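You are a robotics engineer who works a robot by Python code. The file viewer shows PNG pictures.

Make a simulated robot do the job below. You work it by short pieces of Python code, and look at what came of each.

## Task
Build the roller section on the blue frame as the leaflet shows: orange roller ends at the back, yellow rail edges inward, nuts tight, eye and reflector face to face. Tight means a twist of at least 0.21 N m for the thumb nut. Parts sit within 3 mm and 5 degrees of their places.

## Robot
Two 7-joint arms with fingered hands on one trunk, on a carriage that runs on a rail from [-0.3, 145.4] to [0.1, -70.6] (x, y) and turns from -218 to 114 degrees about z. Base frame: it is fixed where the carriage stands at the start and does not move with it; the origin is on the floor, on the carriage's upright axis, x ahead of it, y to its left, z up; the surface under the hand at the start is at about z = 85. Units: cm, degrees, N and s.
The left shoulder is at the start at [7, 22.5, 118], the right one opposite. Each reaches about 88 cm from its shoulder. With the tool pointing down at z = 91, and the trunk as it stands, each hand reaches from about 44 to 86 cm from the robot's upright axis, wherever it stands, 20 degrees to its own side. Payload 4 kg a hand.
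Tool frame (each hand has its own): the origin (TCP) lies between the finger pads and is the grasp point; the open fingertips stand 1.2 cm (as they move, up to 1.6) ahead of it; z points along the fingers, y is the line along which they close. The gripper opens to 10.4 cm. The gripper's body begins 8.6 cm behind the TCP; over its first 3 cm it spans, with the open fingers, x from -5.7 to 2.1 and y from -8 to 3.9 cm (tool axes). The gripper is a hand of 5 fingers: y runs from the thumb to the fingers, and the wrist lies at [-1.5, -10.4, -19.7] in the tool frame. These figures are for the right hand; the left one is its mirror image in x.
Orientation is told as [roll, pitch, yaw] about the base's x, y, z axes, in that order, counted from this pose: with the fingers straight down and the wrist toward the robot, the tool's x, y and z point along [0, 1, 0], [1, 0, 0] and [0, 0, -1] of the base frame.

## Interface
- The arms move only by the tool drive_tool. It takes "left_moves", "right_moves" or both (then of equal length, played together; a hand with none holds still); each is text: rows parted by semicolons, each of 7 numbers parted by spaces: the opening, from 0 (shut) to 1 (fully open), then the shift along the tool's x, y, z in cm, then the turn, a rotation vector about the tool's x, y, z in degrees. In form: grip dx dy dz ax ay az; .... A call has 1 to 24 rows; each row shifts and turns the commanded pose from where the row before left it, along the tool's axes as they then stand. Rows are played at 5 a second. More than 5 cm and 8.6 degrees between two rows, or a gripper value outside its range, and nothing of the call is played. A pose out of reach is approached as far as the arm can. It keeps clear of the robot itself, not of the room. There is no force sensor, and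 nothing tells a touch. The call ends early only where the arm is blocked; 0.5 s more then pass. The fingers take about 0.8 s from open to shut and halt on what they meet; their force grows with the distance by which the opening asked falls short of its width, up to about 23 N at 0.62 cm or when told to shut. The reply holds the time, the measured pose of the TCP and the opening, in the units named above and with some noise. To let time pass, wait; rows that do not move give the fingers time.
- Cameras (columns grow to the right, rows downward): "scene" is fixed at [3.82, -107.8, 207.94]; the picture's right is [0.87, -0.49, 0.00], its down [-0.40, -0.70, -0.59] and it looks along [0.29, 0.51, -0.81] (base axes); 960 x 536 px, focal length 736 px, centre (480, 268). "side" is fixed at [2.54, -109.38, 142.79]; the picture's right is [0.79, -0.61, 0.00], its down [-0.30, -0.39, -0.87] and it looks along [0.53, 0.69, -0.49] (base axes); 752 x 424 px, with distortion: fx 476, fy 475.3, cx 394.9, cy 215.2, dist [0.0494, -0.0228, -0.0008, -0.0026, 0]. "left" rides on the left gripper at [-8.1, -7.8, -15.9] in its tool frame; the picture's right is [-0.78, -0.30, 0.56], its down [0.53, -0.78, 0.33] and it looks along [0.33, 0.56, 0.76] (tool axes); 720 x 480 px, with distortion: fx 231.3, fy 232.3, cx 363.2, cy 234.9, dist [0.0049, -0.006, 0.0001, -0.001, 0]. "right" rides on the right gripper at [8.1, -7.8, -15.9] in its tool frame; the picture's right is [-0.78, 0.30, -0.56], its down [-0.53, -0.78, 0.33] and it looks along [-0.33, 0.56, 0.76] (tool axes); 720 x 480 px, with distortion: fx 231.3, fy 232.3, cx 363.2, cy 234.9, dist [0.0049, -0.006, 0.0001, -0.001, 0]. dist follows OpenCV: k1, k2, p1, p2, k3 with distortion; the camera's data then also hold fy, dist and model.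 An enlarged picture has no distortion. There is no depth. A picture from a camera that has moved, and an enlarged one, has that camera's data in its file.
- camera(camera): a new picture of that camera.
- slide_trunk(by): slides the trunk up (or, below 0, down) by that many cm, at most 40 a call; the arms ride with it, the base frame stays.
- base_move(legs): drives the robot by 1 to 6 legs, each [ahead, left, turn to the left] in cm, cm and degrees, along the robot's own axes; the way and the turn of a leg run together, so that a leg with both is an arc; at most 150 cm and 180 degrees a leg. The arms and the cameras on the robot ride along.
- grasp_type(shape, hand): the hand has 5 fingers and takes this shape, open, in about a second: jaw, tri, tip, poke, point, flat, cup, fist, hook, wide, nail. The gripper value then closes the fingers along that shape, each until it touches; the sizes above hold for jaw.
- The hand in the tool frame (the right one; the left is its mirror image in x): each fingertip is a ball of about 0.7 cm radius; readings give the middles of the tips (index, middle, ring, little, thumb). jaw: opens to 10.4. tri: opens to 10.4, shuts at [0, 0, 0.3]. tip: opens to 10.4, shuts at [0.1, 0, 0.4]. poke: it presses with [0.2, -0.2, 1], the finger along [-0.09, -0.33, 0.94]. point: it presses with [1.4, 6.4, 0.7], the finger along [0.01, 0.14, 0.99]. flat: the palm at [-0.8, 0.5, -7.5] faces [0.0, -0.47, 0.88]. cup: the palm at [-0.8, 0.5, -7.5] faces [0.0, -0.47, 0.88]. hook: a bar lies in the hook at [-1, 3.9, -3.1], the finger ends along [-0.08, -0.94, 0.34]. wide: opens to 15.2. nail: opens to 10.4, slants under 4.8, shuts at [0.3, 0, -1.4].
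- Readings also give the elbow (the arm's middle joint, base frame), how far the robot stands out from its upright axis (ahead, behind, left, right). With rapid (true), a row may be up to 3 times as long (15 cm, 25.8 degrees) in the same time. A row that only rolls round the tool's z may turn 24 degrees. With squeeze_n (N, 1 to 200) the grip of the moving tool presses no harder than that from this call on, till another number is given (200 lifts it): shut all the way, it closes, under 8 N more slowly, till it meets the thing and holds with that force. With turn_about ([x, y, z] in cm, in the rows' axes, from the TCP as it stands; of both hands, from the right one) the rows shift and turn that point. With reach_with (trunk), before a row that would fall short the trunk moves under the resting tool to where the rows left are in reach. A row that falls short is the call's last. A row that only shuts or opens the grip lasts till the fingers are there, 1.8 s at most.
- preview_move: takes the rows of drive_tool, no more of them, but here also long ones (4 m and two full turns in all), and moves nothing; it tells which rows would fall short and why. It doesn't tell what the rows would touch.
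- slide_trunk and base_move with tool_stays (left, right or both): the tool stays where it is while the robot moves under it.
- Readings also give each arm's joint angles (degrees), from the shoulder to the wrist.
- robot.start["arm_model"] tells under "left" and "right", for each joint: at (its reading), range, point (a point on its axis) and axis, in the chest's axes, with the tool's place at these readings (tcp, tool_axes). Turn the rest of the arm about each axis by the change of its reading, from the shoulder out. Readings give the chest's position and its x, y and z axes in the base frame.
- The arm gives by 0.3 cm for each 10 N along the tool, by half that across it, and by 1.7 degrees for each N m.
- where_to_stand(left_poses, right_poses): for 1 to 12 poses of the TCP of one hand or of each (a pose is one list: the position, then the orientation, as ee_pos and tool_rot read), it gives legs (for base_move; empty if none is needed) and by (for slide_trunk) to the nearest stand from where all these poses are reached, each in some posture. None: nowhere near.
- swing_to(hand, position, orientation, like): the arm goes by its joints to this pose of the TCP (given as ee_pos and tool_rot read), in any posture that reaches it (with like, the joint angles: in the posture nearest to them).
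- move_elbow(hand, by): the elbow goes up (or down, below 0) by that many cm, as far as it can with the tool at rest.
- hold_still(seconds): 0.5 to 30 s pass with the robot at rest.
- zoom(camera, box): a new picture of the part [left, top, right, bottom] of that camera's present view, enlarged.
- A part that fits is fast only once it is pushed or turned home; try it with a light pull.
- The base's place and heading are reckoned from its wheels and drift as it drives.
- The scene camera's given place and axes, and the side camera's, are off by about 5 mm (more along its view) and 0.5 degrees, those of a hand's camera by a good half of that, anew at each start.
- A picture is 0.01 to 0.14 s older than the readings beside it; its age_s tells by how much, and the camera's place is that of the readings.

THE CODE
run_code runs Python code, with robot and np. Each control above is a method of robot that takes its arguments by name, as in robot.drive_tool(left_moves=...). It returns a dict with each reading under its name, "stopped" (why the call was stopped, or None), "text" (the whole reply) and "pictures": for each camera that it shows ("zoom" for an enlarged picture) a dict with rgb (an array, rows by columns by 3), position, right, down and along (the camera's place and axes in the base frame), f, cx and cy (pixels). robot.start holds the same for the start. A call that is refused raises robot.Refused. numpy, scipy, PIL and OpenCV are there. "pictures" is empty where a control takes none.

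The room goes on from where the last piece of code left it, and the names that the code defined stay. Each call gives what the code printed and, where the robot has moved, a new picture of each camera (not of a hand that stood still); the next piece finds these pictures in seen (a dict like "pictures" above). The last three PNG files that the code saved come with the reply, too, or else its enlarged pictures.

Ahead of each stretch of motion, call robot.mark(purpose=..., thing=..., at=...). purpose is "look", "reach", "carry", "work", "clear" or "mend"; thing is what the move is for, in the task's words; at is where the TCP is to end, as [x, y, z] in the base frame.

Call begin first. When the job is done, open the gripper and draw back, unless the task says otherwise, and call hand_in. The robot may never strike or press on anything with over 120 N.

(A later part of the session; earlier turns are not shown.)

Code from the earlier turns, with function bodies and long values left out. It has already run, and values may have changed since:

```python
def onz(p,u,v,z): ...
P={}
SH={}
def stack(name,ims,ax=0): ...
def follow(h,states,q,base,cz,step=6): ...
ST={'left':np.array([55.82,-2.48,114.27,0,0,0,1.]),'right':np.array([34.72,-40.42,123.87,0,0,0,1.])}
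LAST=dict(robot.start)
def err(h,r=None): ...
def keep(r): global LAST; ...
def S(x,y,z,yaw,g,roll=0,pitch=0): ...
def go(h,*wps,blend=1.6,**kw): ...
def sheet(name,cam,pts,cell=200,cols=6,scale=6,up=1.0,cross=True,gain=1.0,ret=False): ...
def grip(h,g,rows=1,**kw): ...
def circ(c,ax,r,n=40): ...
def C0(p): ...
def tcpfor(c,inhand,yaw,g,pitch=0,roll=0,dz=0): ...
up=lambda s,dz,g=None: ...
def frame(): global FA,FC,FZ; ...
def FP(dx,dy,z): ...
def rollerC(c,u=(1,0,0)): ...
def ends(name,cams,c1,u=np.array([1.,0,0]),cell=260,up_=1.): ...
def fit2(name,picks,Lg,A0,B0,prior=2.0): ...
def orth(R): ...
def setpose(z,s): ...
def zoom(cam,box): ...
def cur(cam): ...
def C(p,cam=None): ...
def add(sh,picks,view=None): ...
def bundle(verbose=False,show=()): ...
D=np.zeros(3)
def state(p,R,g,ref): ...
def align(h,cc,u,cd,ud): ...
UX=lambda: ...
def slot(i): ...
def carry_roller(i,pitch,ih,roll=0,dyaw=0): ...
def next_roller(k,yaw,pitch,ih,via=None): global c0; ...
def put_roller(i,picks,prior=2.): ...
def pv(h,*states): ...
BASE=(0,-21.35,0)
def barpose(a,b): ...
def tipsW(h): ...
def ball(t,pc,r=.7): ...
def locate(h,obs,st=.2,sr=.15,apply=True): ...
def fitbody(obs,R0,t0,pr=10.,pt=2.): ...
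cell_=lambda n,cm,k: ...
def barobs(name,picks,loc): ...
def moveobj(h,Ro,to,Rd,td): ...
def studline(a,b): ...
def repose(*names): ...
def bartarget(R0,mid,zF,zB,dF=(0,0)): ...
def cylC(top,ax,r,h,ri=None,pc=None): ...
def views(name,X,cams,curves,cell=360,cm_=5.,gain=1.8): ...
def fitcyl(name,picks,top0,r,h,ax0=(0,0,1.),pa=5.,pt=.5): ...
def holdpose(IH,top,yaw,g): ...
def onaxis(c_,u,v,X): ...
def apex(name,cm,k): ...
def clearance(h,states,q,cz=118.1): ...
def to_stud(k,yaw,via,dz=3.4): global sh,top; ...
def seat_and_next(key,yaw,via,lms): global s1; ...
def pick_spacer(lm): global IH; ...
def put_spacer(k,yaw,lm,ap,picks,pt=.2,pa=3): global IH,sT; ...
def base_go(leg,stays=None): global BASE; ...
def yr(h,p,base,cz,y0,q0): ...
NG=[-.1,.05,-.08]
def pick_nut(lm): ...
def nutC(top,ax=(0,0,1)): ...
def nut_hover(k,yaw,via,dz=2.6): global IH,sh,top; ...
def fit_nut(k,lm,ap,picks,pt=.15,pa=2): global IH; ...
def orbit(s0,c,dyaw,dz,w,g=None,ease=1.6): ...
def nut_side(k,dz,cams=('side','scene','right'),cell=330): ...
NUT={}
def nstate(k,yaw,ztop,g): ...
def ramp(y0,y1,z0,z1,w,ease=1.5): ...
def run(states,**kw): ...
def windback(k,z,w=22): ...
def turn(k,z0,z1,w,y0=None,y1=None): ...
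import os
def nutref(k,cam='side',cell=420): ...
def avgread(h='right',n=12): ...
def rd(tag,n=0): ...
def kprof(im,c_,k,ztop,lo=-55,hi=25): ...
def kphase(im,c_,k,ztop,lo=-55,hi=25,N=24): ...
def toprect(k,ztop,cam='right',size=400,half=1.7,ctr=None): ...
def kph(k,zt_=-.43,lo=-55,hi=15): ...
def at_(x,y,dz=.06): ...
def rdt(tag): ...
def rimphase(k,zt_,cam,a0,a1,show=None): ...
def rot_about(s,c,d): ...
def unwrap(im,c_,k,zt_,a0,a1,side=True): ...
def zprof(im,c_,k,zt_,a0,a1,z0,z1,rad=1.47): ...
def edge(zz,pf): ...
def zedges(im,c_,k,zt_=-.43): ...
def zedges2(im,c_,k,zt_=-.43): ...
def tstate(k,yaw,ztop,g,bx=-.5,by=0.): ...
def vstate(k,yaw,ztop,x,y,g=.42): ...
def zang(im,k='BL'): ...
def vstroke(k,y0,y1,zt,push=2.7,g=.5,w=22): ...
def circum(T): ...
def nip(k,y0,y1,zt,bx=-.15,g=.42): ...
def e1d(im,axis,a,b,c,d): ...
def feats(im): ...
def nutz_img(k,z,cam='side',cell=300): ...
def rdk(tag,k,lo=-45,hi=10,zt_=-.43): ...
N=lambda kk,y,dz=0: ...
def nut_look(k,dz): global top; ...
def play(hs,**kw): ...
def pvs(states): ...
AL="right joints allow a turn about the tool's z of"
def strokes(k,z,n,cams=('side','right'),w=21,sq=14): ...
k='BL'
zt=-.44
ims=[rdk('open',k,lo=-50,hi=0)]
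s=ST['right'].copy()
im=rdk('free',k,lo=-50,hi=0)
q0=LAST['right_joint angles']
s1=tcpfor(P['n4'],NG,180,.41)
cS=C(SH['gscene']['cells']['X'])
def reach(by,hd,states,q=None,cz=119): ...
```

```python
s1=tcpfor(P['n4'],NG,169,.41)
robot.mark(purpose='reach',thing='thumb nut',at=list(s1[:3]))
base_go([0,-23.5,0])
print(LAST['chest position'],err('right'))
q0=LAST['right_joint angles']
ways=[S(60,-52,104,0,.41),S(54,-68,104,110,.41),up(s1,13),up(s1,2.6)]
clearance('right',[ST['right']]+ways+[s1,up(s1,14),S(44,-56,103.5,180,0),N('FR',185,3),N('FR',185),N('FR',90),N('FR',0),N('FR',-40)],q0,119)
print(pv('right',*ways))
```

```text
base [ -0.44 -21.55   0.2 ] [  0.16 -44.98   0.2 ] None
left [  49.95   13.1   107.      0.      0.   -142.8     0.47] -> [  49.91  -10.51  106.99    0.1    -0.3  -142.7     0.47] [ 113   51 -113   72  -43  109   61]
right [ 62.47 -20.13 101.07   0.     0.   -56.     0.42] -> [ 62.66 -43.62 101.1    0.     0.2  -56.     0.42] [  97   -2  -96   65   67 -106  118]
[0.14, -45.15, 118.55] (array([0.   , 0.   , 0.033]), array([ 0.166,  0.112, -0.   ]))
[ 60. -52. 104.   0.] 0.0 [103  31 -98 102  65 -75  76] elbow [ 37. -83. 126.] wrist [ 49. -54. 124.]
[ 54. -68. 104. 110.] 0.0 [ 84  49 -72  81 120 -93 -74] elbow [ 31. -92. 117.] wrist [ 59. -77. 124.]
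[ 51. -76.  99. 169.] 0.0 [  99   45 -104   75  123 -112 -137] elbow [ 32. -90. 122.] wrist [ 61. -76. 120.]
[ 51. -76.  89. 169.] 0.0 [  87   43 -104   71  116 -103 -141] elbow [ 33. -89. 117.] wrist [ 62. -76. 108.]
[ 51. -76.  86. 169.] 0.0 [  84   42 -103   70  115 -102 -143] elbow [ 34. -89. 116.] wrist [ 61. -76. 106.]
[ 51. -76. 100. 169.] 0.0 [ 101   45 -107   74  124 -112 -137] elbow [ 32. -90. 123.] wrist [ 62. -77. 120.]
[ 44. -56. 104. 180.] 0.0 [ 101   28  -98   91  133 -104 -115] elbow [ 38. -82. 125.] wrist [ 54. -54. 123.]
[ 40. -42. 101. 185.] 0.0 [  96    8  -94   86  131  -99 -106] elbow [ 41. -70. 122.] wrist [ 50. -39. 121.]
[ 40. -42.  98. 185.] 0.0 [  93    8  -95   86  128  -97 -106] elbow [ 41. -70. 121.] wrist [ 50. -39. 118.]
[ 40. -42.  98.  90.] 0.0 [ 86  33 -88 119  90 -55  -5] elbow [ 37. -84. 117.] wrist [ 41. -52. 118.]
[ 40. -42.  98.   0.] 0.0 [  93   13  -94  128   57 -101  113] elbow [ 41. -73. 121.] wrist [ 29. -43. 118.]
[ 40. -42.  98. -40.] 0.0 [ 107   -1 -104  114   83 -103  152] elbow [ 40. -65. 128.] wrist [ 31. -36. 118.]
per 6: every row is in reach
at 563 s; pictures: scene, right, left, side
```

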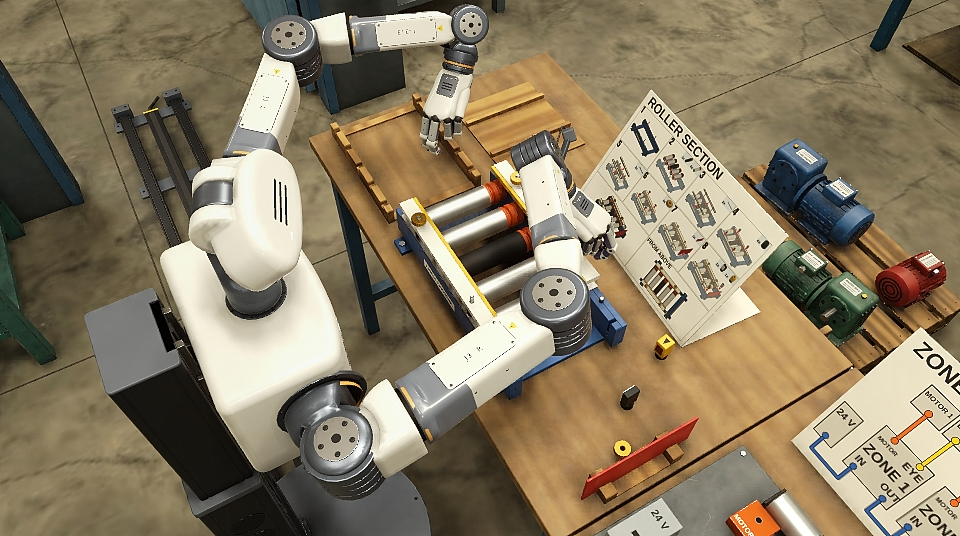

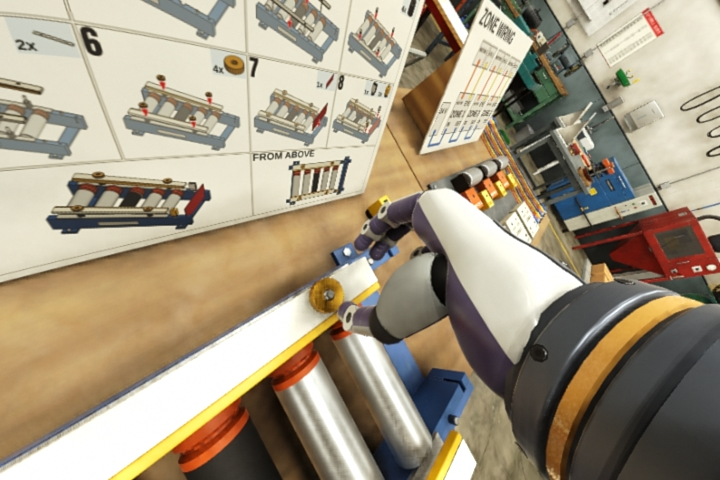

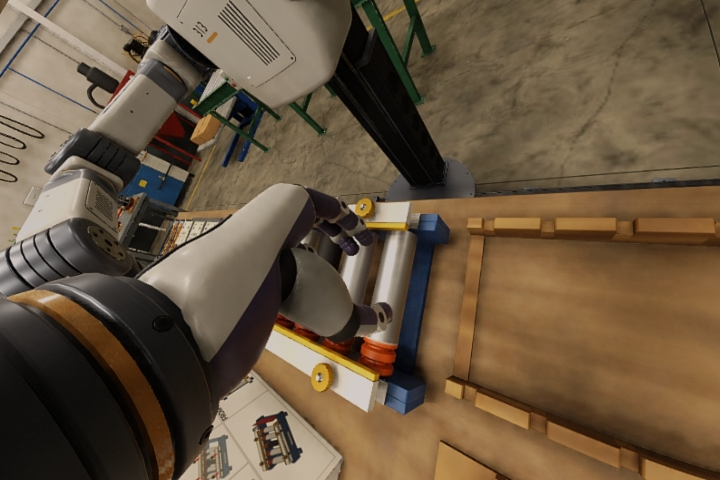

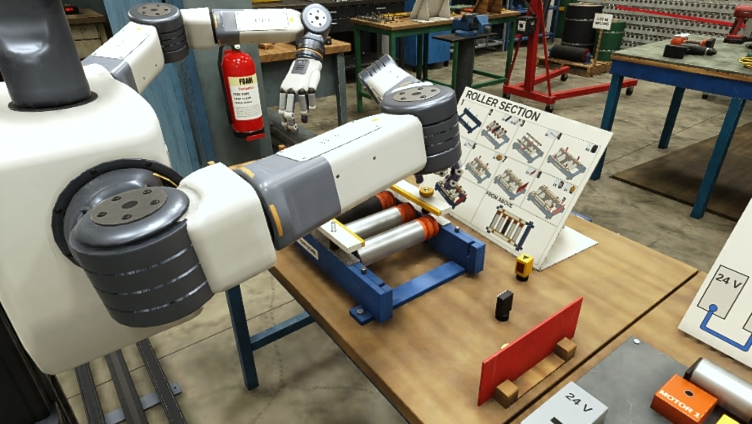

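```python
go('right',(S(61,-48,102,-25,.41),3),S(55,-66,101,105,.41),S(51.2,-74.5,98.5,165,.41),(up(s1,9.5),2),tips=True)
P['plF']; sheet('v','right',['n4','plF','plB','pF','pB','sFR','boltFR','sBR'],cols=8,cell=200,up=.9)
```

```text
right [51.0, -76.08, 95.74] [-0.2, -0.3, 169.1] err [ 0.06 -0.11 -0.18] [0.3 0.3 0.1] gap 4.32 q [  94   45 -102   74  120 -111 -138] t 570.1 cz 118.03
   tips [[0.91, 2.86, 0.42], [-0.89, 2.95, 0.4], [-2.48, -0.71, -5.53], [-3.68, -0.78, -6.12], [-0.05, -2.99, 0.28]]
at 570 s; pictures: scene, right, side, v.png
```

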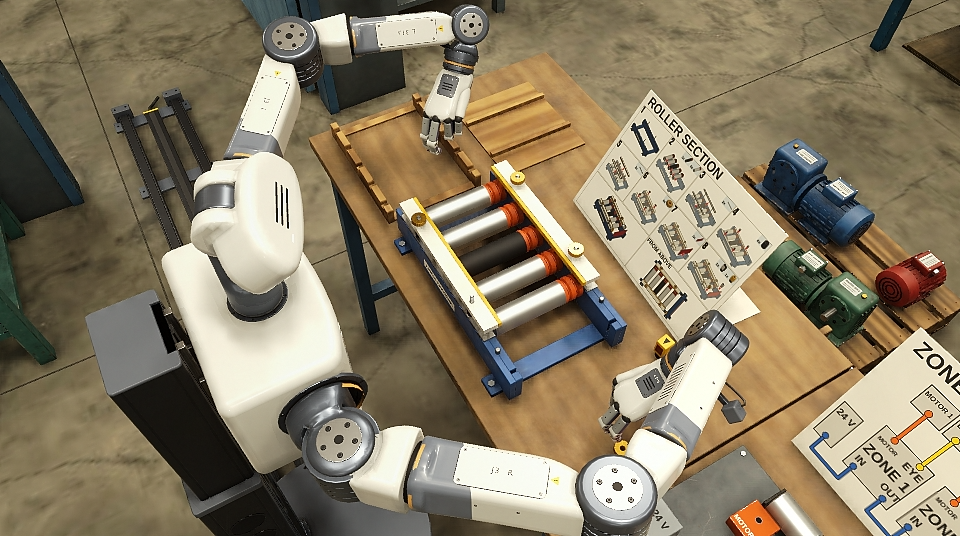

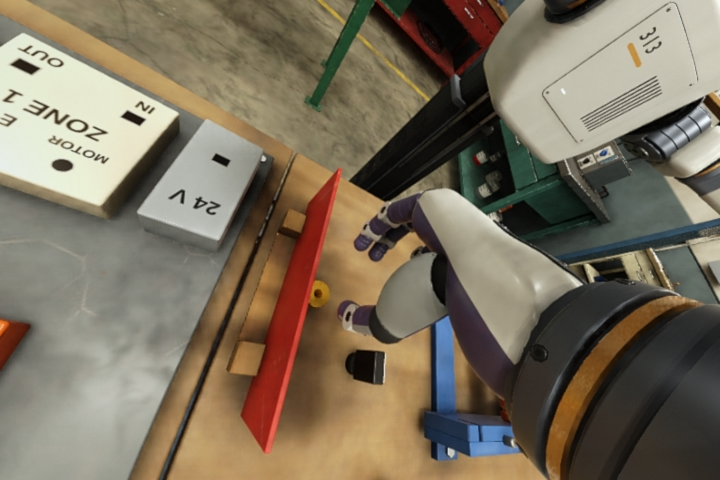

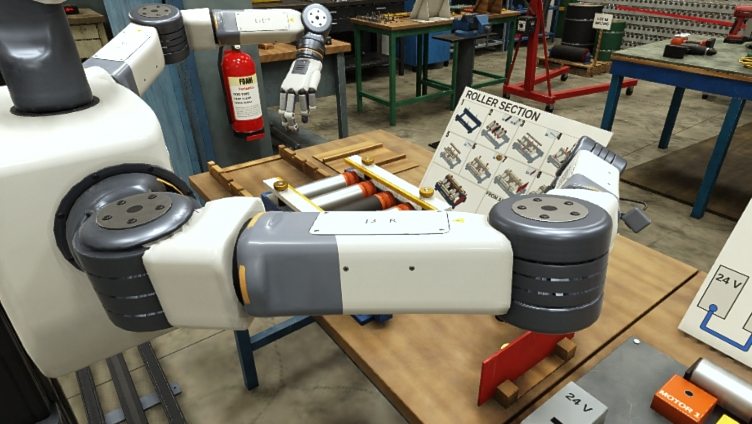

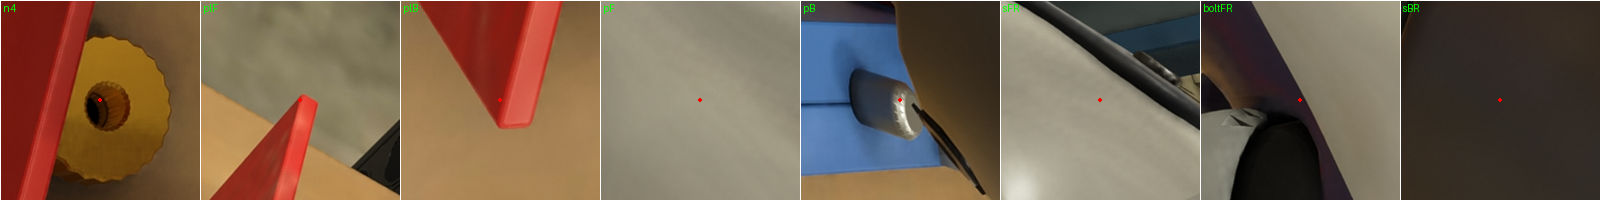

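```python
obs=[('v',dict(n4=(107,106),plF=(310,99),plB=(516,126),pB=(913,112)))]
locate('right',obs,st=.3,sr=.3,apply=False)
locate('right',[('v',dict(n4=(107,106),pB=(913,112)))],st=.3,sr=.2,apply=False)
locate('right',obs,st=.3,sr=.3); print(err('right'))
```

```text
locate right [-0.12 -0.13 -0.28  0.26  0.13  0.02] res [ 1. -0.  1.  1. -2.  0.  0. -1.]
locate right [-0.13 -0.11 -0.18 -0.03  0.    0.05] res [-0.  0. -0. -0.]
locate right [-0.12 -0.13 -0.28  0.26  0.13  0.02] res [ 1. -0.  1.  1. -2.  0.  0. -1.]
(array([0.189, 0.023, 0.106]), array([-0.011,  0.13 ,  0.084]))
at 570 s; pictures: none, as the robot has not moved
```

```python
go('right',(up(s1,7),1.5),(up(s1,3.2),1.8),(up(s1,2.0),1),tips=True)
sheet('v','right',['n4','plF','plB','pB'],cols=8,cell=220,up=.9)
views('g',P['n4']+[0,-1,3],['scene','side','right'],[circ(P['n4'],[0,0,1],1.5,40)],cell=450,cm_=16,gain=1.2)
```

```text
right [50.94, -75.9, 88.45] [-0.1, 0.0, 169.0] err [0.   0.07 0.03] [ 0.1 -0.  -0. ] gap 4.32 q [  88   43 -104   72  116 -104 -141] t 571.9 cz 117.99
   tips [[0.91, 2.86, 0.42], [-0.89, 2.95, 0.4], [-2.48, -0.71, -5.53], [-3.68, -0.78, -6.12], [-0.05, -2.99, 0.28]]
at 572 s; pictures: scene, right, side, v.png, g.png
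```

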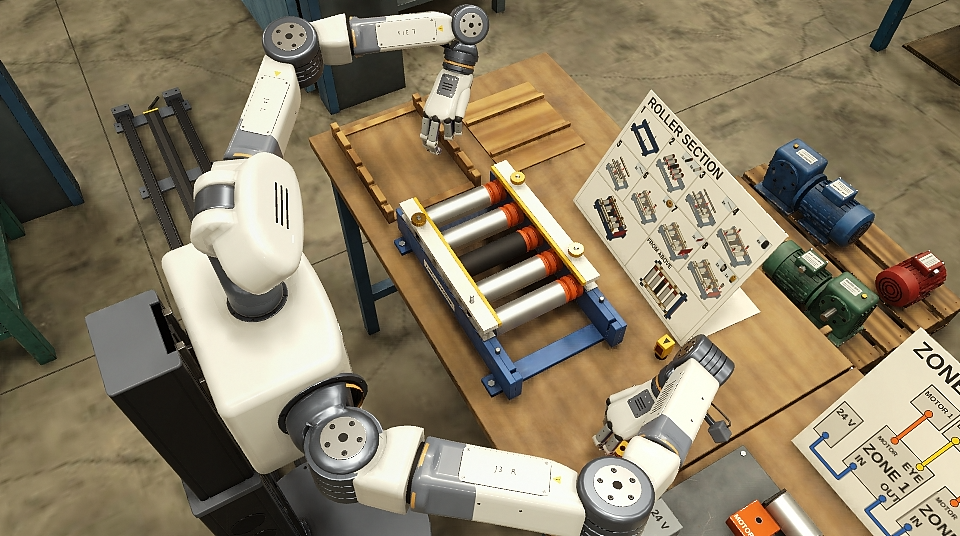

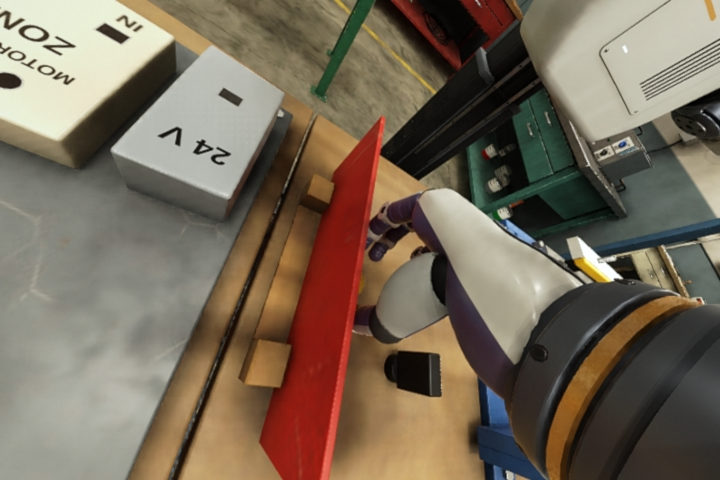

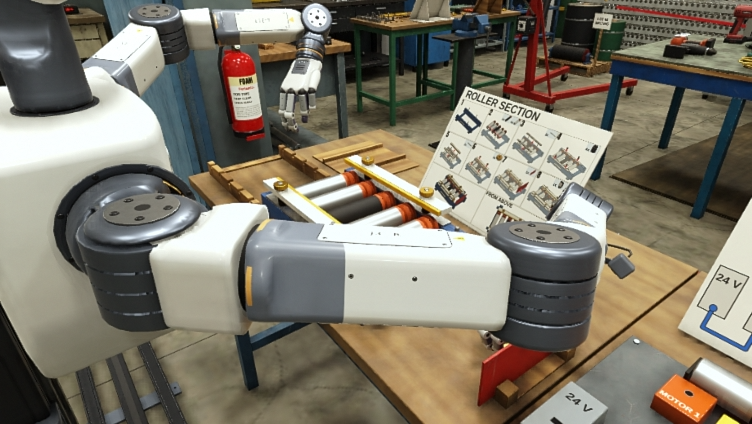

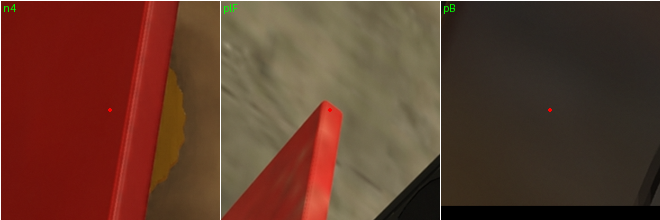

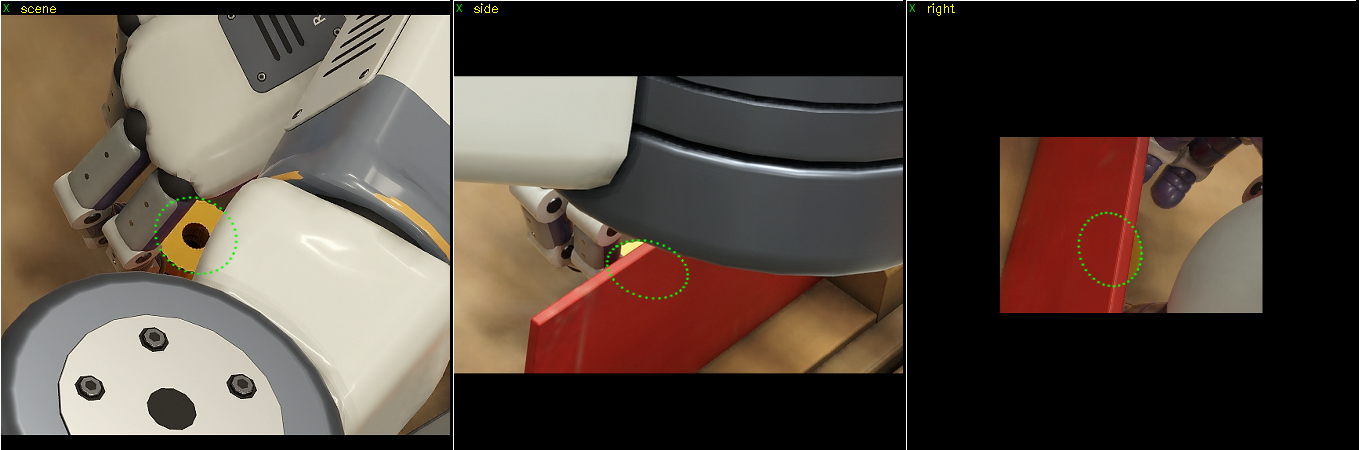

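```python
k='FR'
go('right',(up(s1,1.0),.9),(up(s1,.02),.8),rep=False); print(err('right'))
grip('right',0,squeeze_n=14,tips=True)
T=np.array(LAST['right_fingertips'])[[0,1,4]]; print(circum(T))
assert 1.8<circum(T)[1]<2.2
NUT['FR']=dict(hi=185,lo=-40,ohi=[0,0,0],olo=[0,0,0])
s=ST['right'].copy(); s[1]+=.15
IH=(np.array(NG),np.array([0,0,-1.])); sh=holdpose(IH,P['s'+k]+[0,0,2.6],185,0)
robot.mark(purpose='carry',thing='thumb nut',at=list(up(sh,-2.5)[:3]))
go('right',(up(s,1.5),1),(S(50,-73.5,94,170,0),3),S(46,-62,102,176,0),(up(sh,1.5),3.5),(sh,1.2),tips=True)
nut_look(k,2.6); print(LAST[AL],LAST['right_elbow'])
```

```text
(array([0.264, 0.014, 0.191]), array([0. , 0. , 0.1]))
right [51.19, -75.99, 86.66] [0.0, 0.0, 169.0] err [ 0.25 -0.02  0.22] [0. 0. 0.] gap 2.61 q [  86   43 -104   70  115 -103 -142] t 574.4 cz 117.99
   tips [[0.97, 1.7, 0.32], [-0.92, 1.79, 0.42], [-2.46, -0.63, -5.61], [-3.65, -0.78, -6.25], [-0.03, -2.22, 0.3]]
(array([-0.064, -0.124]), np.float64(2.0964973402779568))
right [39.76, -41.78, 101.23] [0.2, -0.1, -174.9] err [0.08 0.13 0.15] [-0.2  0.1  0.1] gap 2.28 q [  98    8  -95   85  134  -98 -106] t 578.3 cz 118.06
   tips [[0.87, 1.6, 0.44], [-0.92, 1.79, 0.42], [-2.53, -0.48, -6.59], [-3.72, -0.56, -7.15], [0.02, -2.05, 0.24]]
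[110.0, -80.0] [40.96, -70.01, 122.44]
at 578 s; pictures: scene, right, side, g.png, v.png
```

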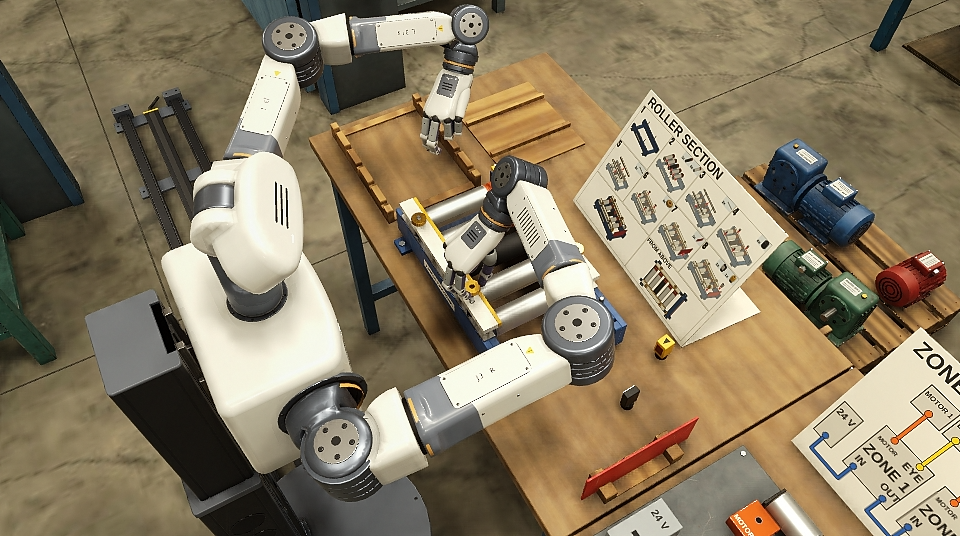

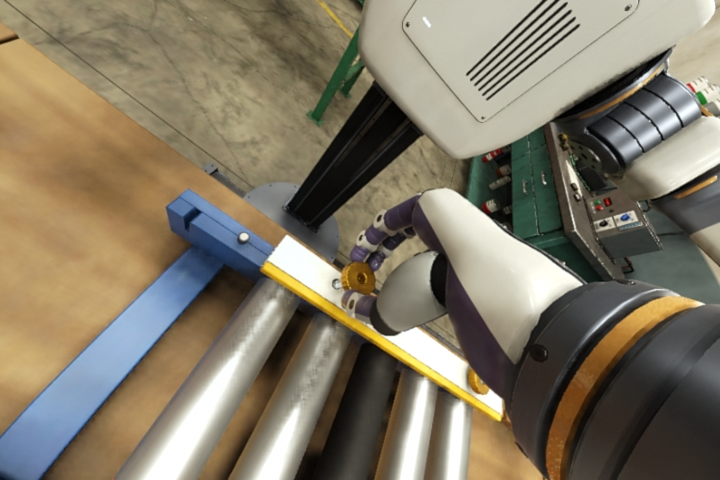

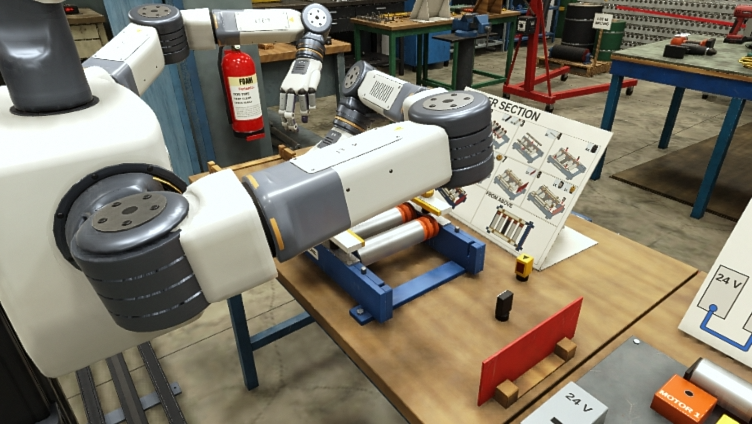

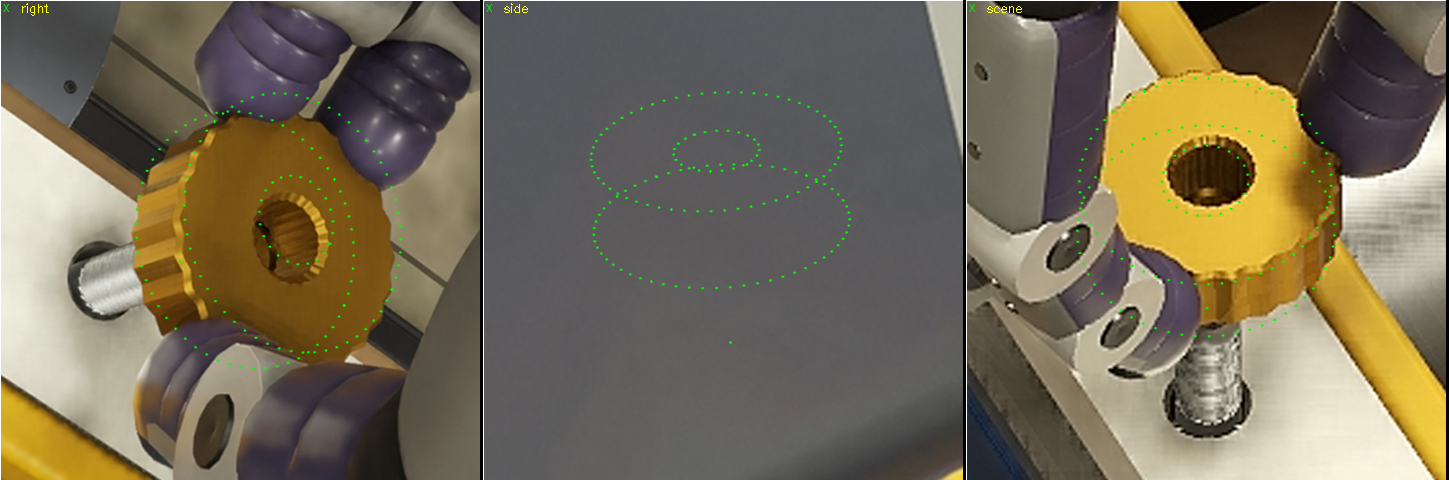

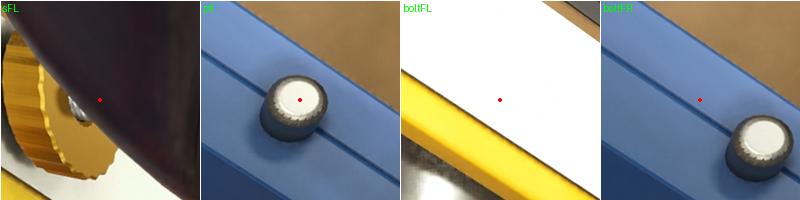

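```python
print(apex('g','right',k))
fit_nut(k,dict(pF=(299,97)),(78,284),[('right','c',292,237),('right','t',393,250),('right','t',182,225),('right','t',270,113),('right','b',133,225),('scene','c',1210,171),('scene','t',1210,70),('scene','t',1215,272),('scene','b',1220,325),('scene','s',1342,185)])
print(err('right'))
ax=np.array([0,0,-1.])+.7*(IH[1]-[0,0,-1.]); IH=(IH[0],ax/np.linalg.norm(ax))
sT=holdpose(IH,P['s'+k],185,0); print(sT)
keep(robot.move_elbow(hand='right',by=-5)); print(LAST['right_elbow'],LAST['right_joint angles'],err('right'))
go('right',(up(sT,1.9),.6),(up(sT,1.55),.45),tips=True); print(LAST[AL])
views('g',P['s'+k]+[0,0,.4],['right','scene','side'],nutC(P['s'+k]+[0,0,1.55])+[[P['s'+k]]],cell=480,cm_=5.6,gain=1.1); print(apex('g','right',k))
```

```text
[ 86.638 294.978]
locate right [ 0.12  0.09  0.17 -0.09 -0.01 -0.04] res [-1. -1.  1.  2.]
cyl [ 0.06  0.17 -0.32 -1.51 -1.61] sd [0.02 0.02 0.04 0.92 1.41] res [ 0.    0.01  0.01 -0.01 -0.02  0.02 -0.03 -0.06 -0.08  0.03  0.07  0.07]
[0.175 0.269 2.449] [0.214 0.23  1.05 ]
(array([-0.269, -0.02 ,  0.239]), array([-0.029,  0.026, -0.999]))
(array([-0.043,  0.034, -0.022]), array([-0.122,  0.091,  0.141]))
[ 39.633 -42.087  98.797  -1.148  -1.029 185.01    0.   ]
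[41.1, -70.07, 117.23] [89.1, 7.6, -83.7, 84.9, 125.1, -105.5, -100.4] (array([-0.083, -0.016, -0.032]), array([-0.122,  0.091,  0.041]))
right [39.75, -42.07, 100.28] [-1.2, -1.1, -175.0] err [ 0.12  0.02 -0.07] [ 0.   0.1 -0. ] gap 2.29 q [  89    9  -87   85  126 -103 -103] t 580.4 cz 118.39
   tips [[0.79, 1.63, 0.44], [-0.92, 1.79, 0.42], [-2.53, -0.48, -6.59], [-3.72, -0.56, -7.15], [0.02, -2.05, 0.24]]
[280.0, -80.0]
[120.216 281.243]
at 580 s; pictures: scene, right, side, g.png
```

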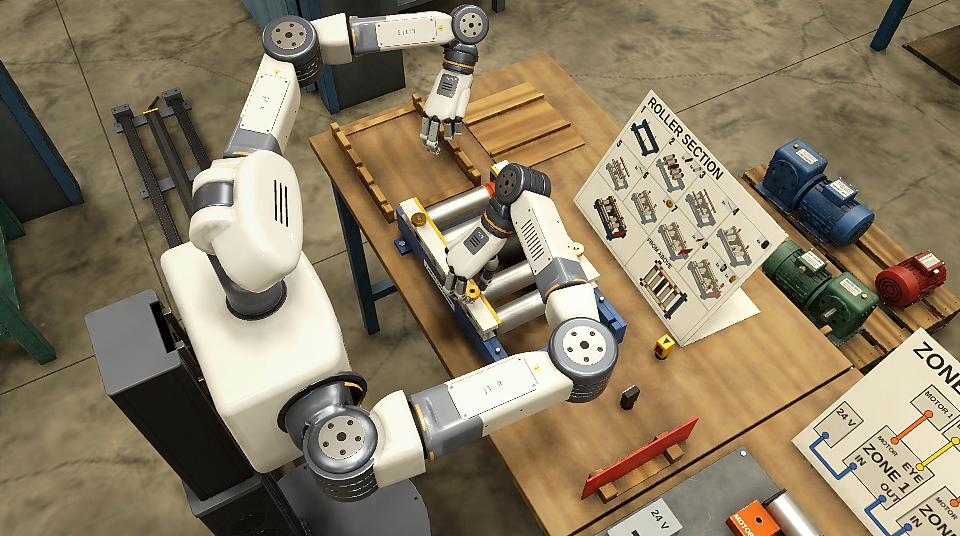

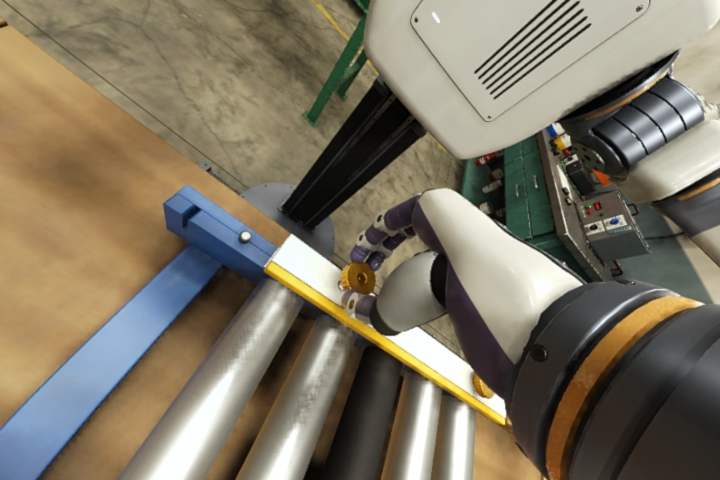

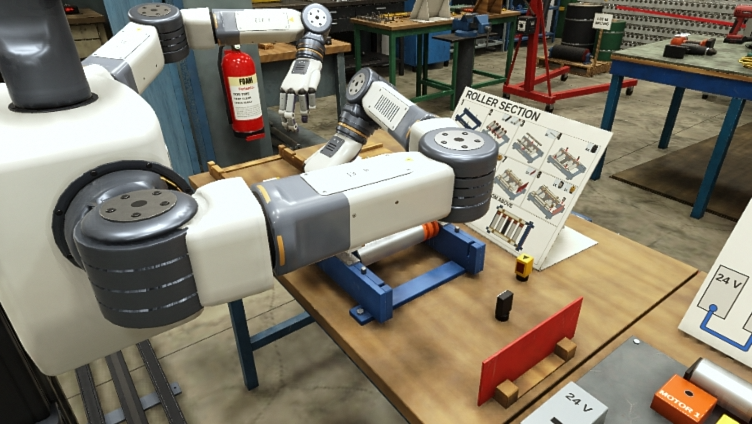

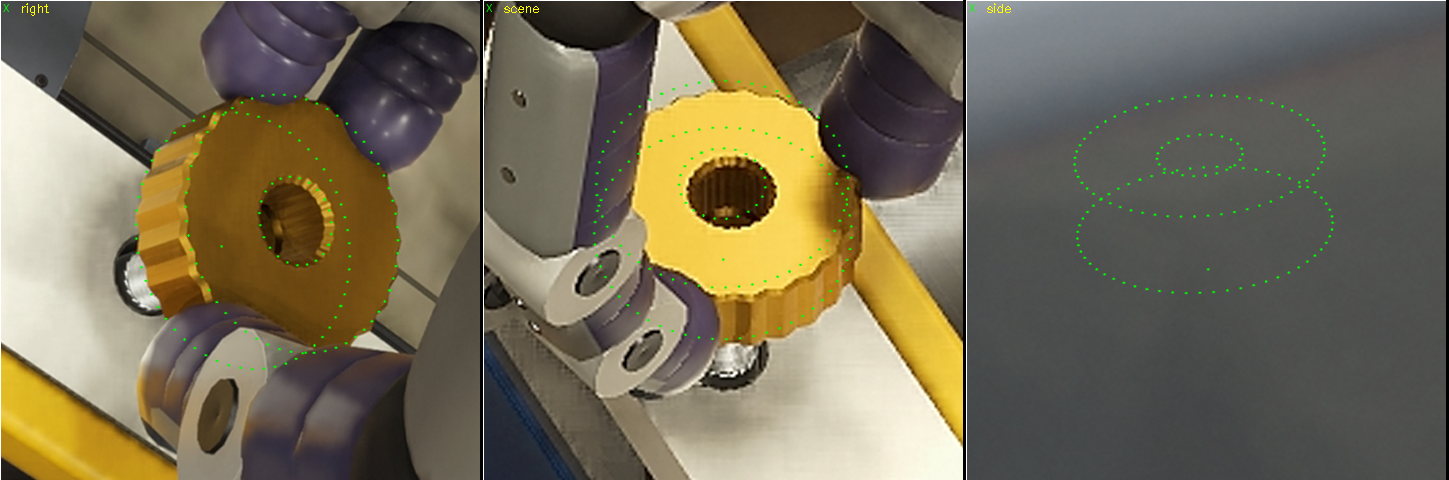

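```python
ST['right'][:2]+=[.06,-.09]
go('right',(up(sT,1.3),.3),(up(sT,.8),.4),(up(sT,.06),.45),tips=True); print(LAST[AL],np.array(LAST['chest axes'])[2,:2]*1e3)
nut_side(k,.1,cams=('scene','right'),cell=400)
```

```text
right [39.66, -41.97, 98.95] [-1.3, -1.1, -175.0] err [0.03 0.12 0.09] [ 0.1  0.1 -0. ] gap 2.28 q [  88    9  -87   86  125 -102 -104] t 581.9 cz 118.34
   tips [[0.79, 1.63, 0.44], [-0.92, 1.79, 0.42], [-2.53, -0.48, -6.59], [-3.72, -0.56, -7.15], [-0.1, -2.08, 0.31]]
[250.0, -80.0] [0.4 0.3]
at 582 s; pictures: scene, right, side, g.png
```

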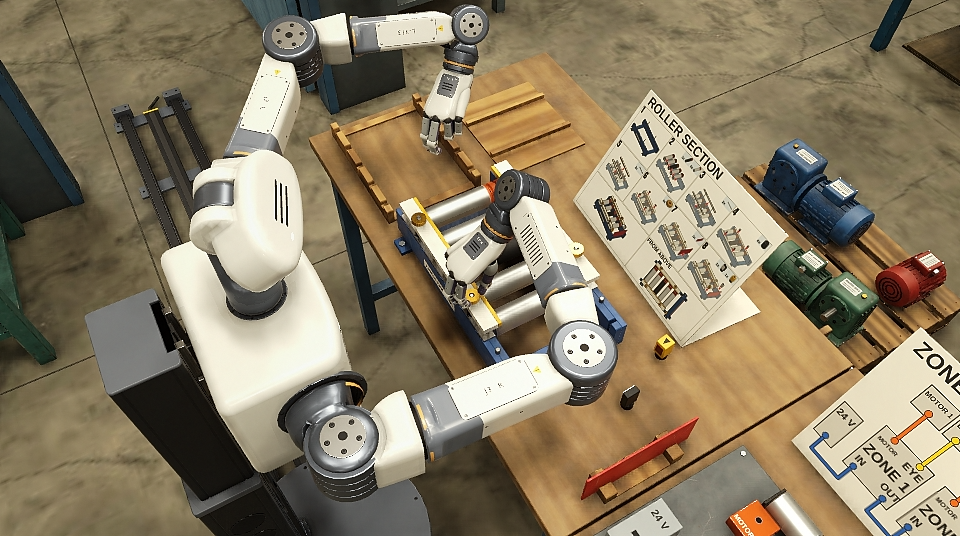

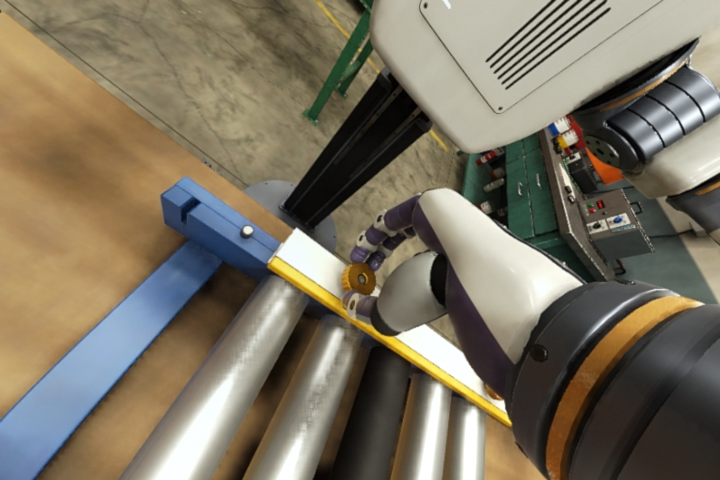

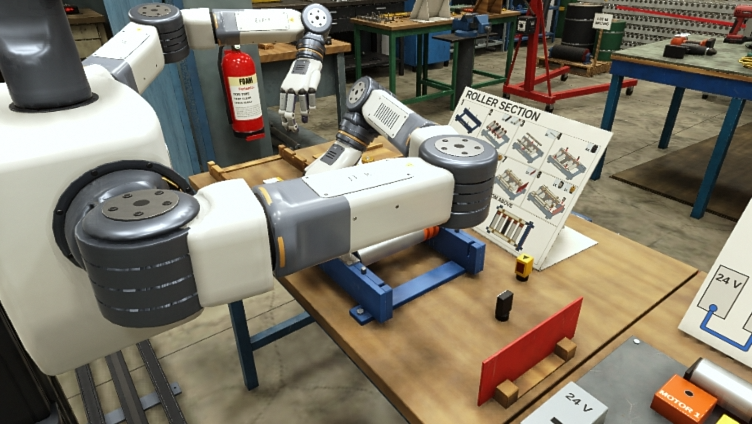

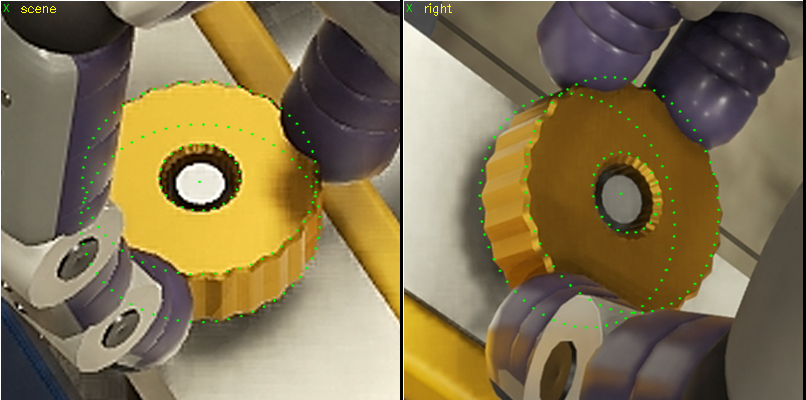

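```python
robot.mark(purpose='work',thing='thumb nut',at=list(ST['right'][:3]))
st=orbit(ST['right'],P['s'+k],-225,-.13,21)
try: play({'right':st},tips=True,squeeze_n=14)
except robot.Refused as ex: print('refused',ex); play({'right':st},tips=True,squeeze_n=14,rapid=True)
print(np.array(LAST['chest axes'])[2,:2]*1e3, LAST[AL], circum(np.array(LAST['right_fingertips'])[[0,1,4]]))
nut_side(k,.04,cams=('side','scene','right'),cell=400)
```

```text
right [39.65, -41.64, 98.75] [-1.3, -1.1, -40.0] err [-0.16 -0.03  0.02] [-0.2  0.  -0. ] gap 2.36 q [ 109   -2 -103  113   86 -104  151] t 585.0 cz 118.06
   tips [[1.09, 1.61, 0.32], [-0.97, 1.78, 0.26], [-2.53, -0.48, -6.59], [-3.72, -0.56, -7.15], [0.05, -1.91, 0.18]]
[ 0.5 -0.2] [30.0, -310.0] (array([-0.076,  0.041]), np.float64(1.955106043642347))
at 585 s; pictures: scene, right, side, g.png
```

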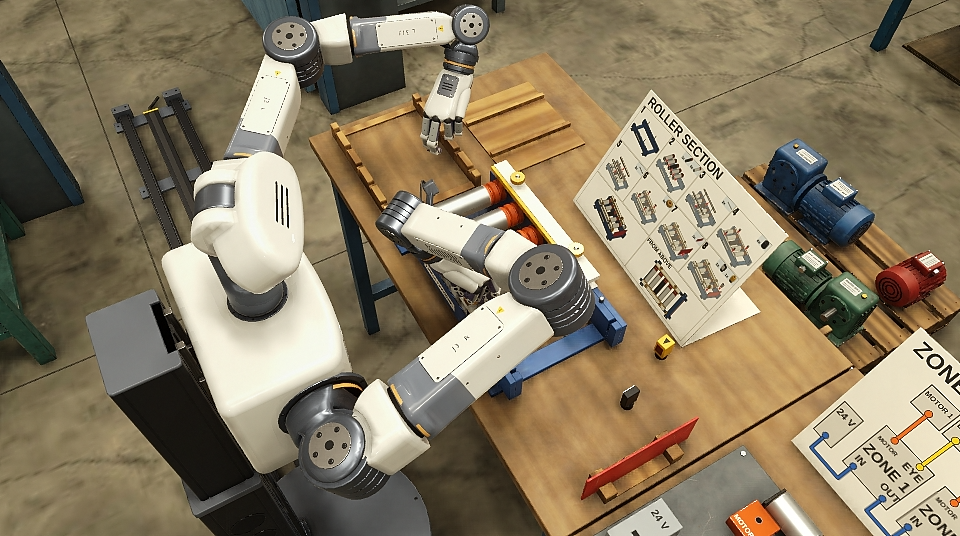

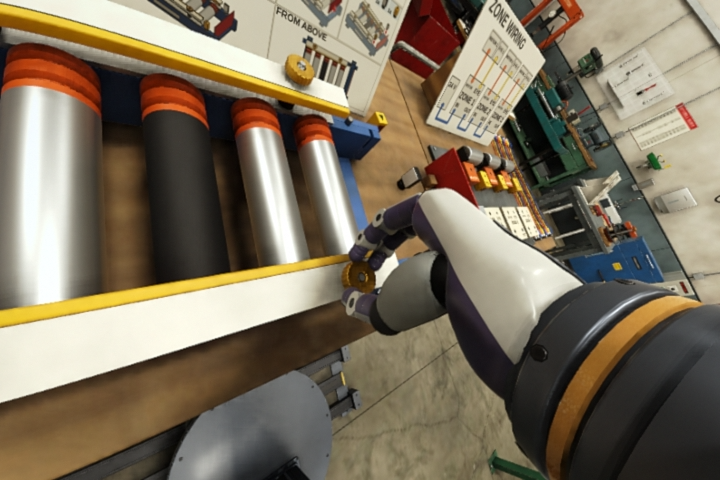

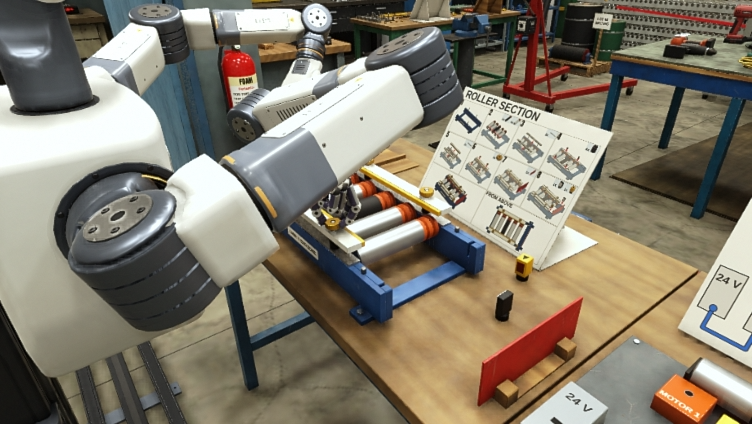

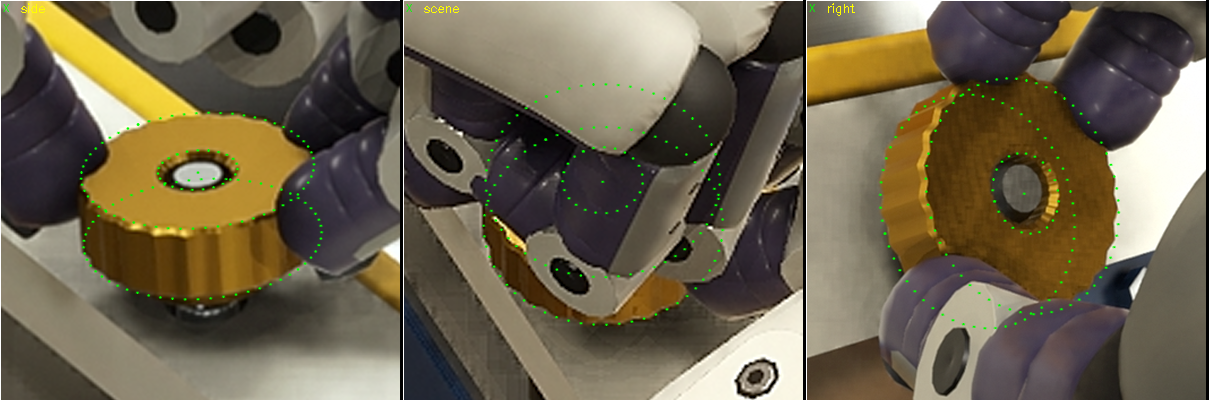

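```python
NUT[k].update(ohi=[-.03,-.03,0],olo=[.08,.03,0])
z=strokes(k,.04,3)
```

```text
hi: err [-0.06  0.08  0.13] circ [-0.39 -0.25] 2.14 tilt [-0.2 -0.1] allow [270.0, -80.0] [41.11, -70.42, 119.56]
z -0.04 err [0.24 0.16 0.1 ] tips [[0.91, 1.45, 0.42], [-0.96, 1.81, 0.41], [0.0, -1.99, 0.28]] circ [-0.35 -0.06] 1.96 tilt [0.6 0.1] t 593.4 [30.0, -310.0]
  hi: err [-0.07  0.12  0.03] circ [-0.27 -0.05] 1.99 tilt [ 0.3 -0.2] allow [270.0, -80.0] [41.3, -70.4, 119.26]
z -0.12 err [0.11 0.01 0.07] tips [[0.88, 1.57, 0.34], [-0.96, 1.81, 0.41], [0.1, -1.8, 0.28]] circ [-0.25  0.06] 1.89 tilt [0.4 0.2] t 602.1 [30.0, -310.0]
  hi: err [ 0.   -0.09  0.01] circ [-0.28 -0.15] 2.07 tilt [ 0.  -0.1] allow [250.0, -80.0] [41.13, -70.19, 118.8]
z -0.19 err [-0.01  0.07  0.04] tips [[0.79, 1.6, 0.31], [-0.9, 1.84, 0.35], [-0.01, -2.03, 0.22]] circ [-0.31 -0.06] 1.99 tilt [0.5 0. ] t 610.7 [30.0, -310.0]
at 611 s; pictures: scene, right, side, o1.png
```

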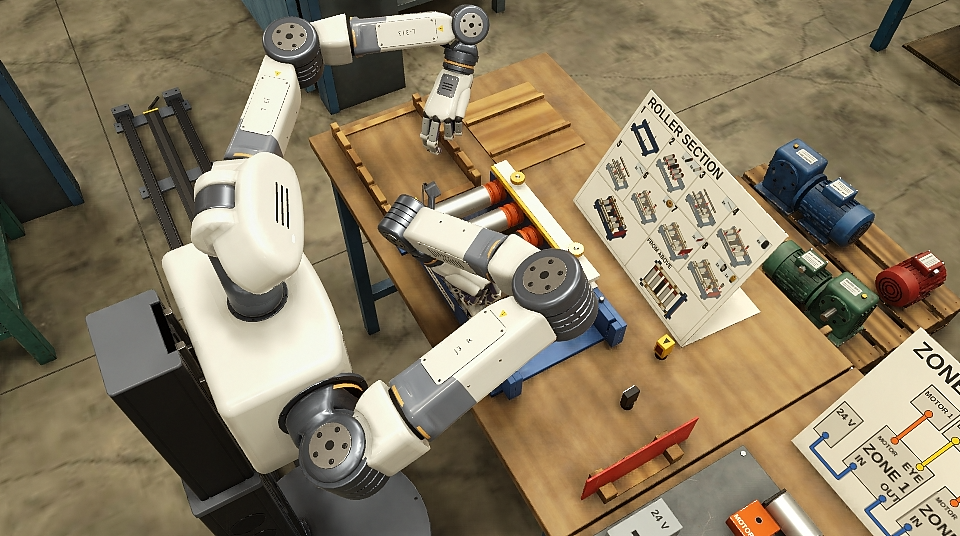

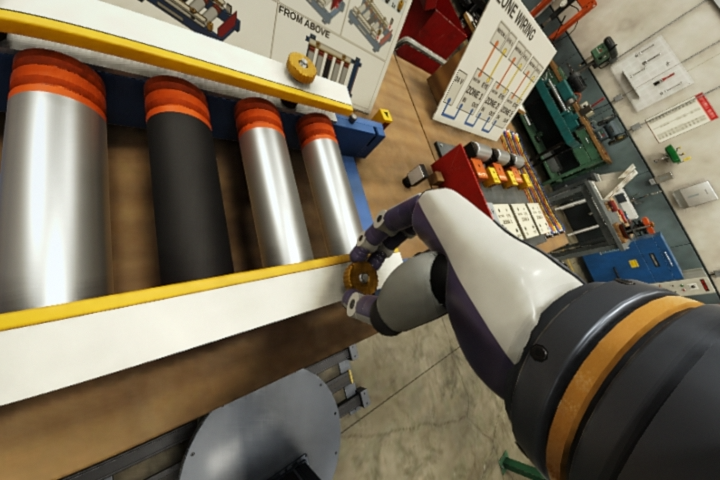

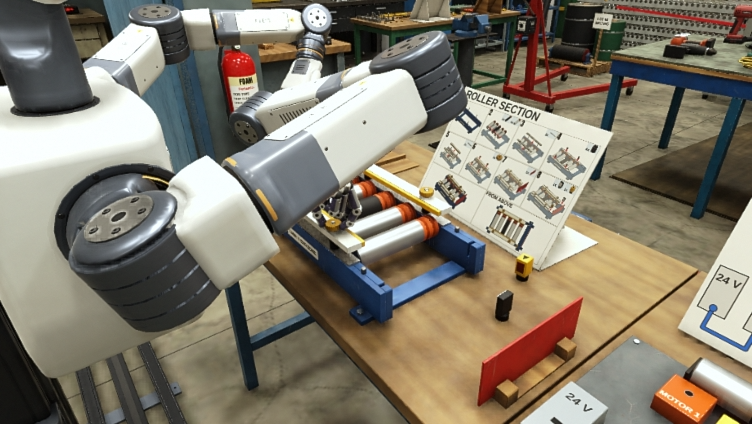

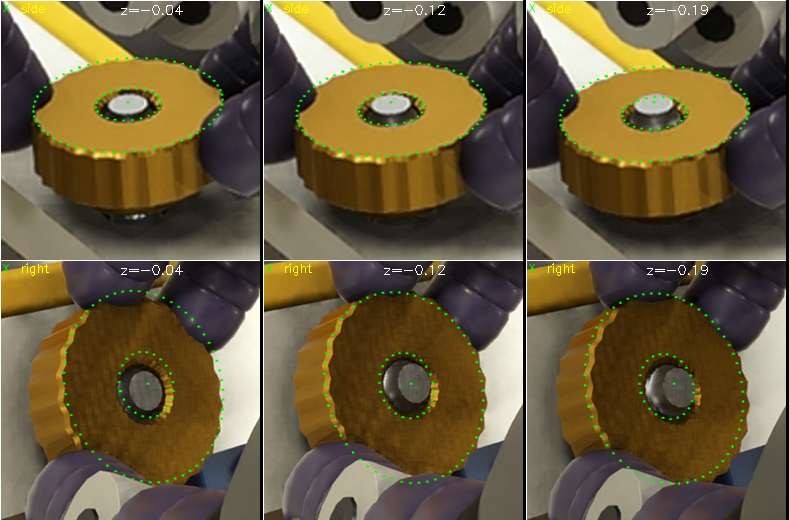

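```python
NUT[k].update(ohi=[-.03,.06,0],olo=[0,-.04,0])
z=strokes(k,z,2)
```

```text
hi: err [-0.12  0.14 -0.1 ] circ [-0.04 -0.11] 1.98 tilt [0.1 0. ] allow [250.0, -80.0] [41.02, -70.31, 118.26]
z -0.27 err [ 0.03 -0.02 -0.05] tips [[0.78, 1.69, 0.41], [-1.02, 1.69, 0.35], [-0.03, -2.02, 0.24]] circ [-0.12 -0.06] 1.97 tilt [ 0.4 -0.5] t 619.2 [30.0, -310.0]
  hi: err [0.   0.17 0.02] circ [-0.04 -0.1 ] 2.03 tilt [0.  0.1] allow [250.0, -80.0] [41.12, -69.95, 118.78]
z -0.35 err [ 0.07 -0.01 -0.  ] tips [[0.94, 1.68, 0.37], [-0.92, 1.73, 0.44], [-0.04, -2.1, 0.25]] circ [-0.04 -0.08] 2.02 tilt [0.1 0. ] t 627.8 [30.0, -110.0]
at 628 s; pictures: scene, side, o1.png
```

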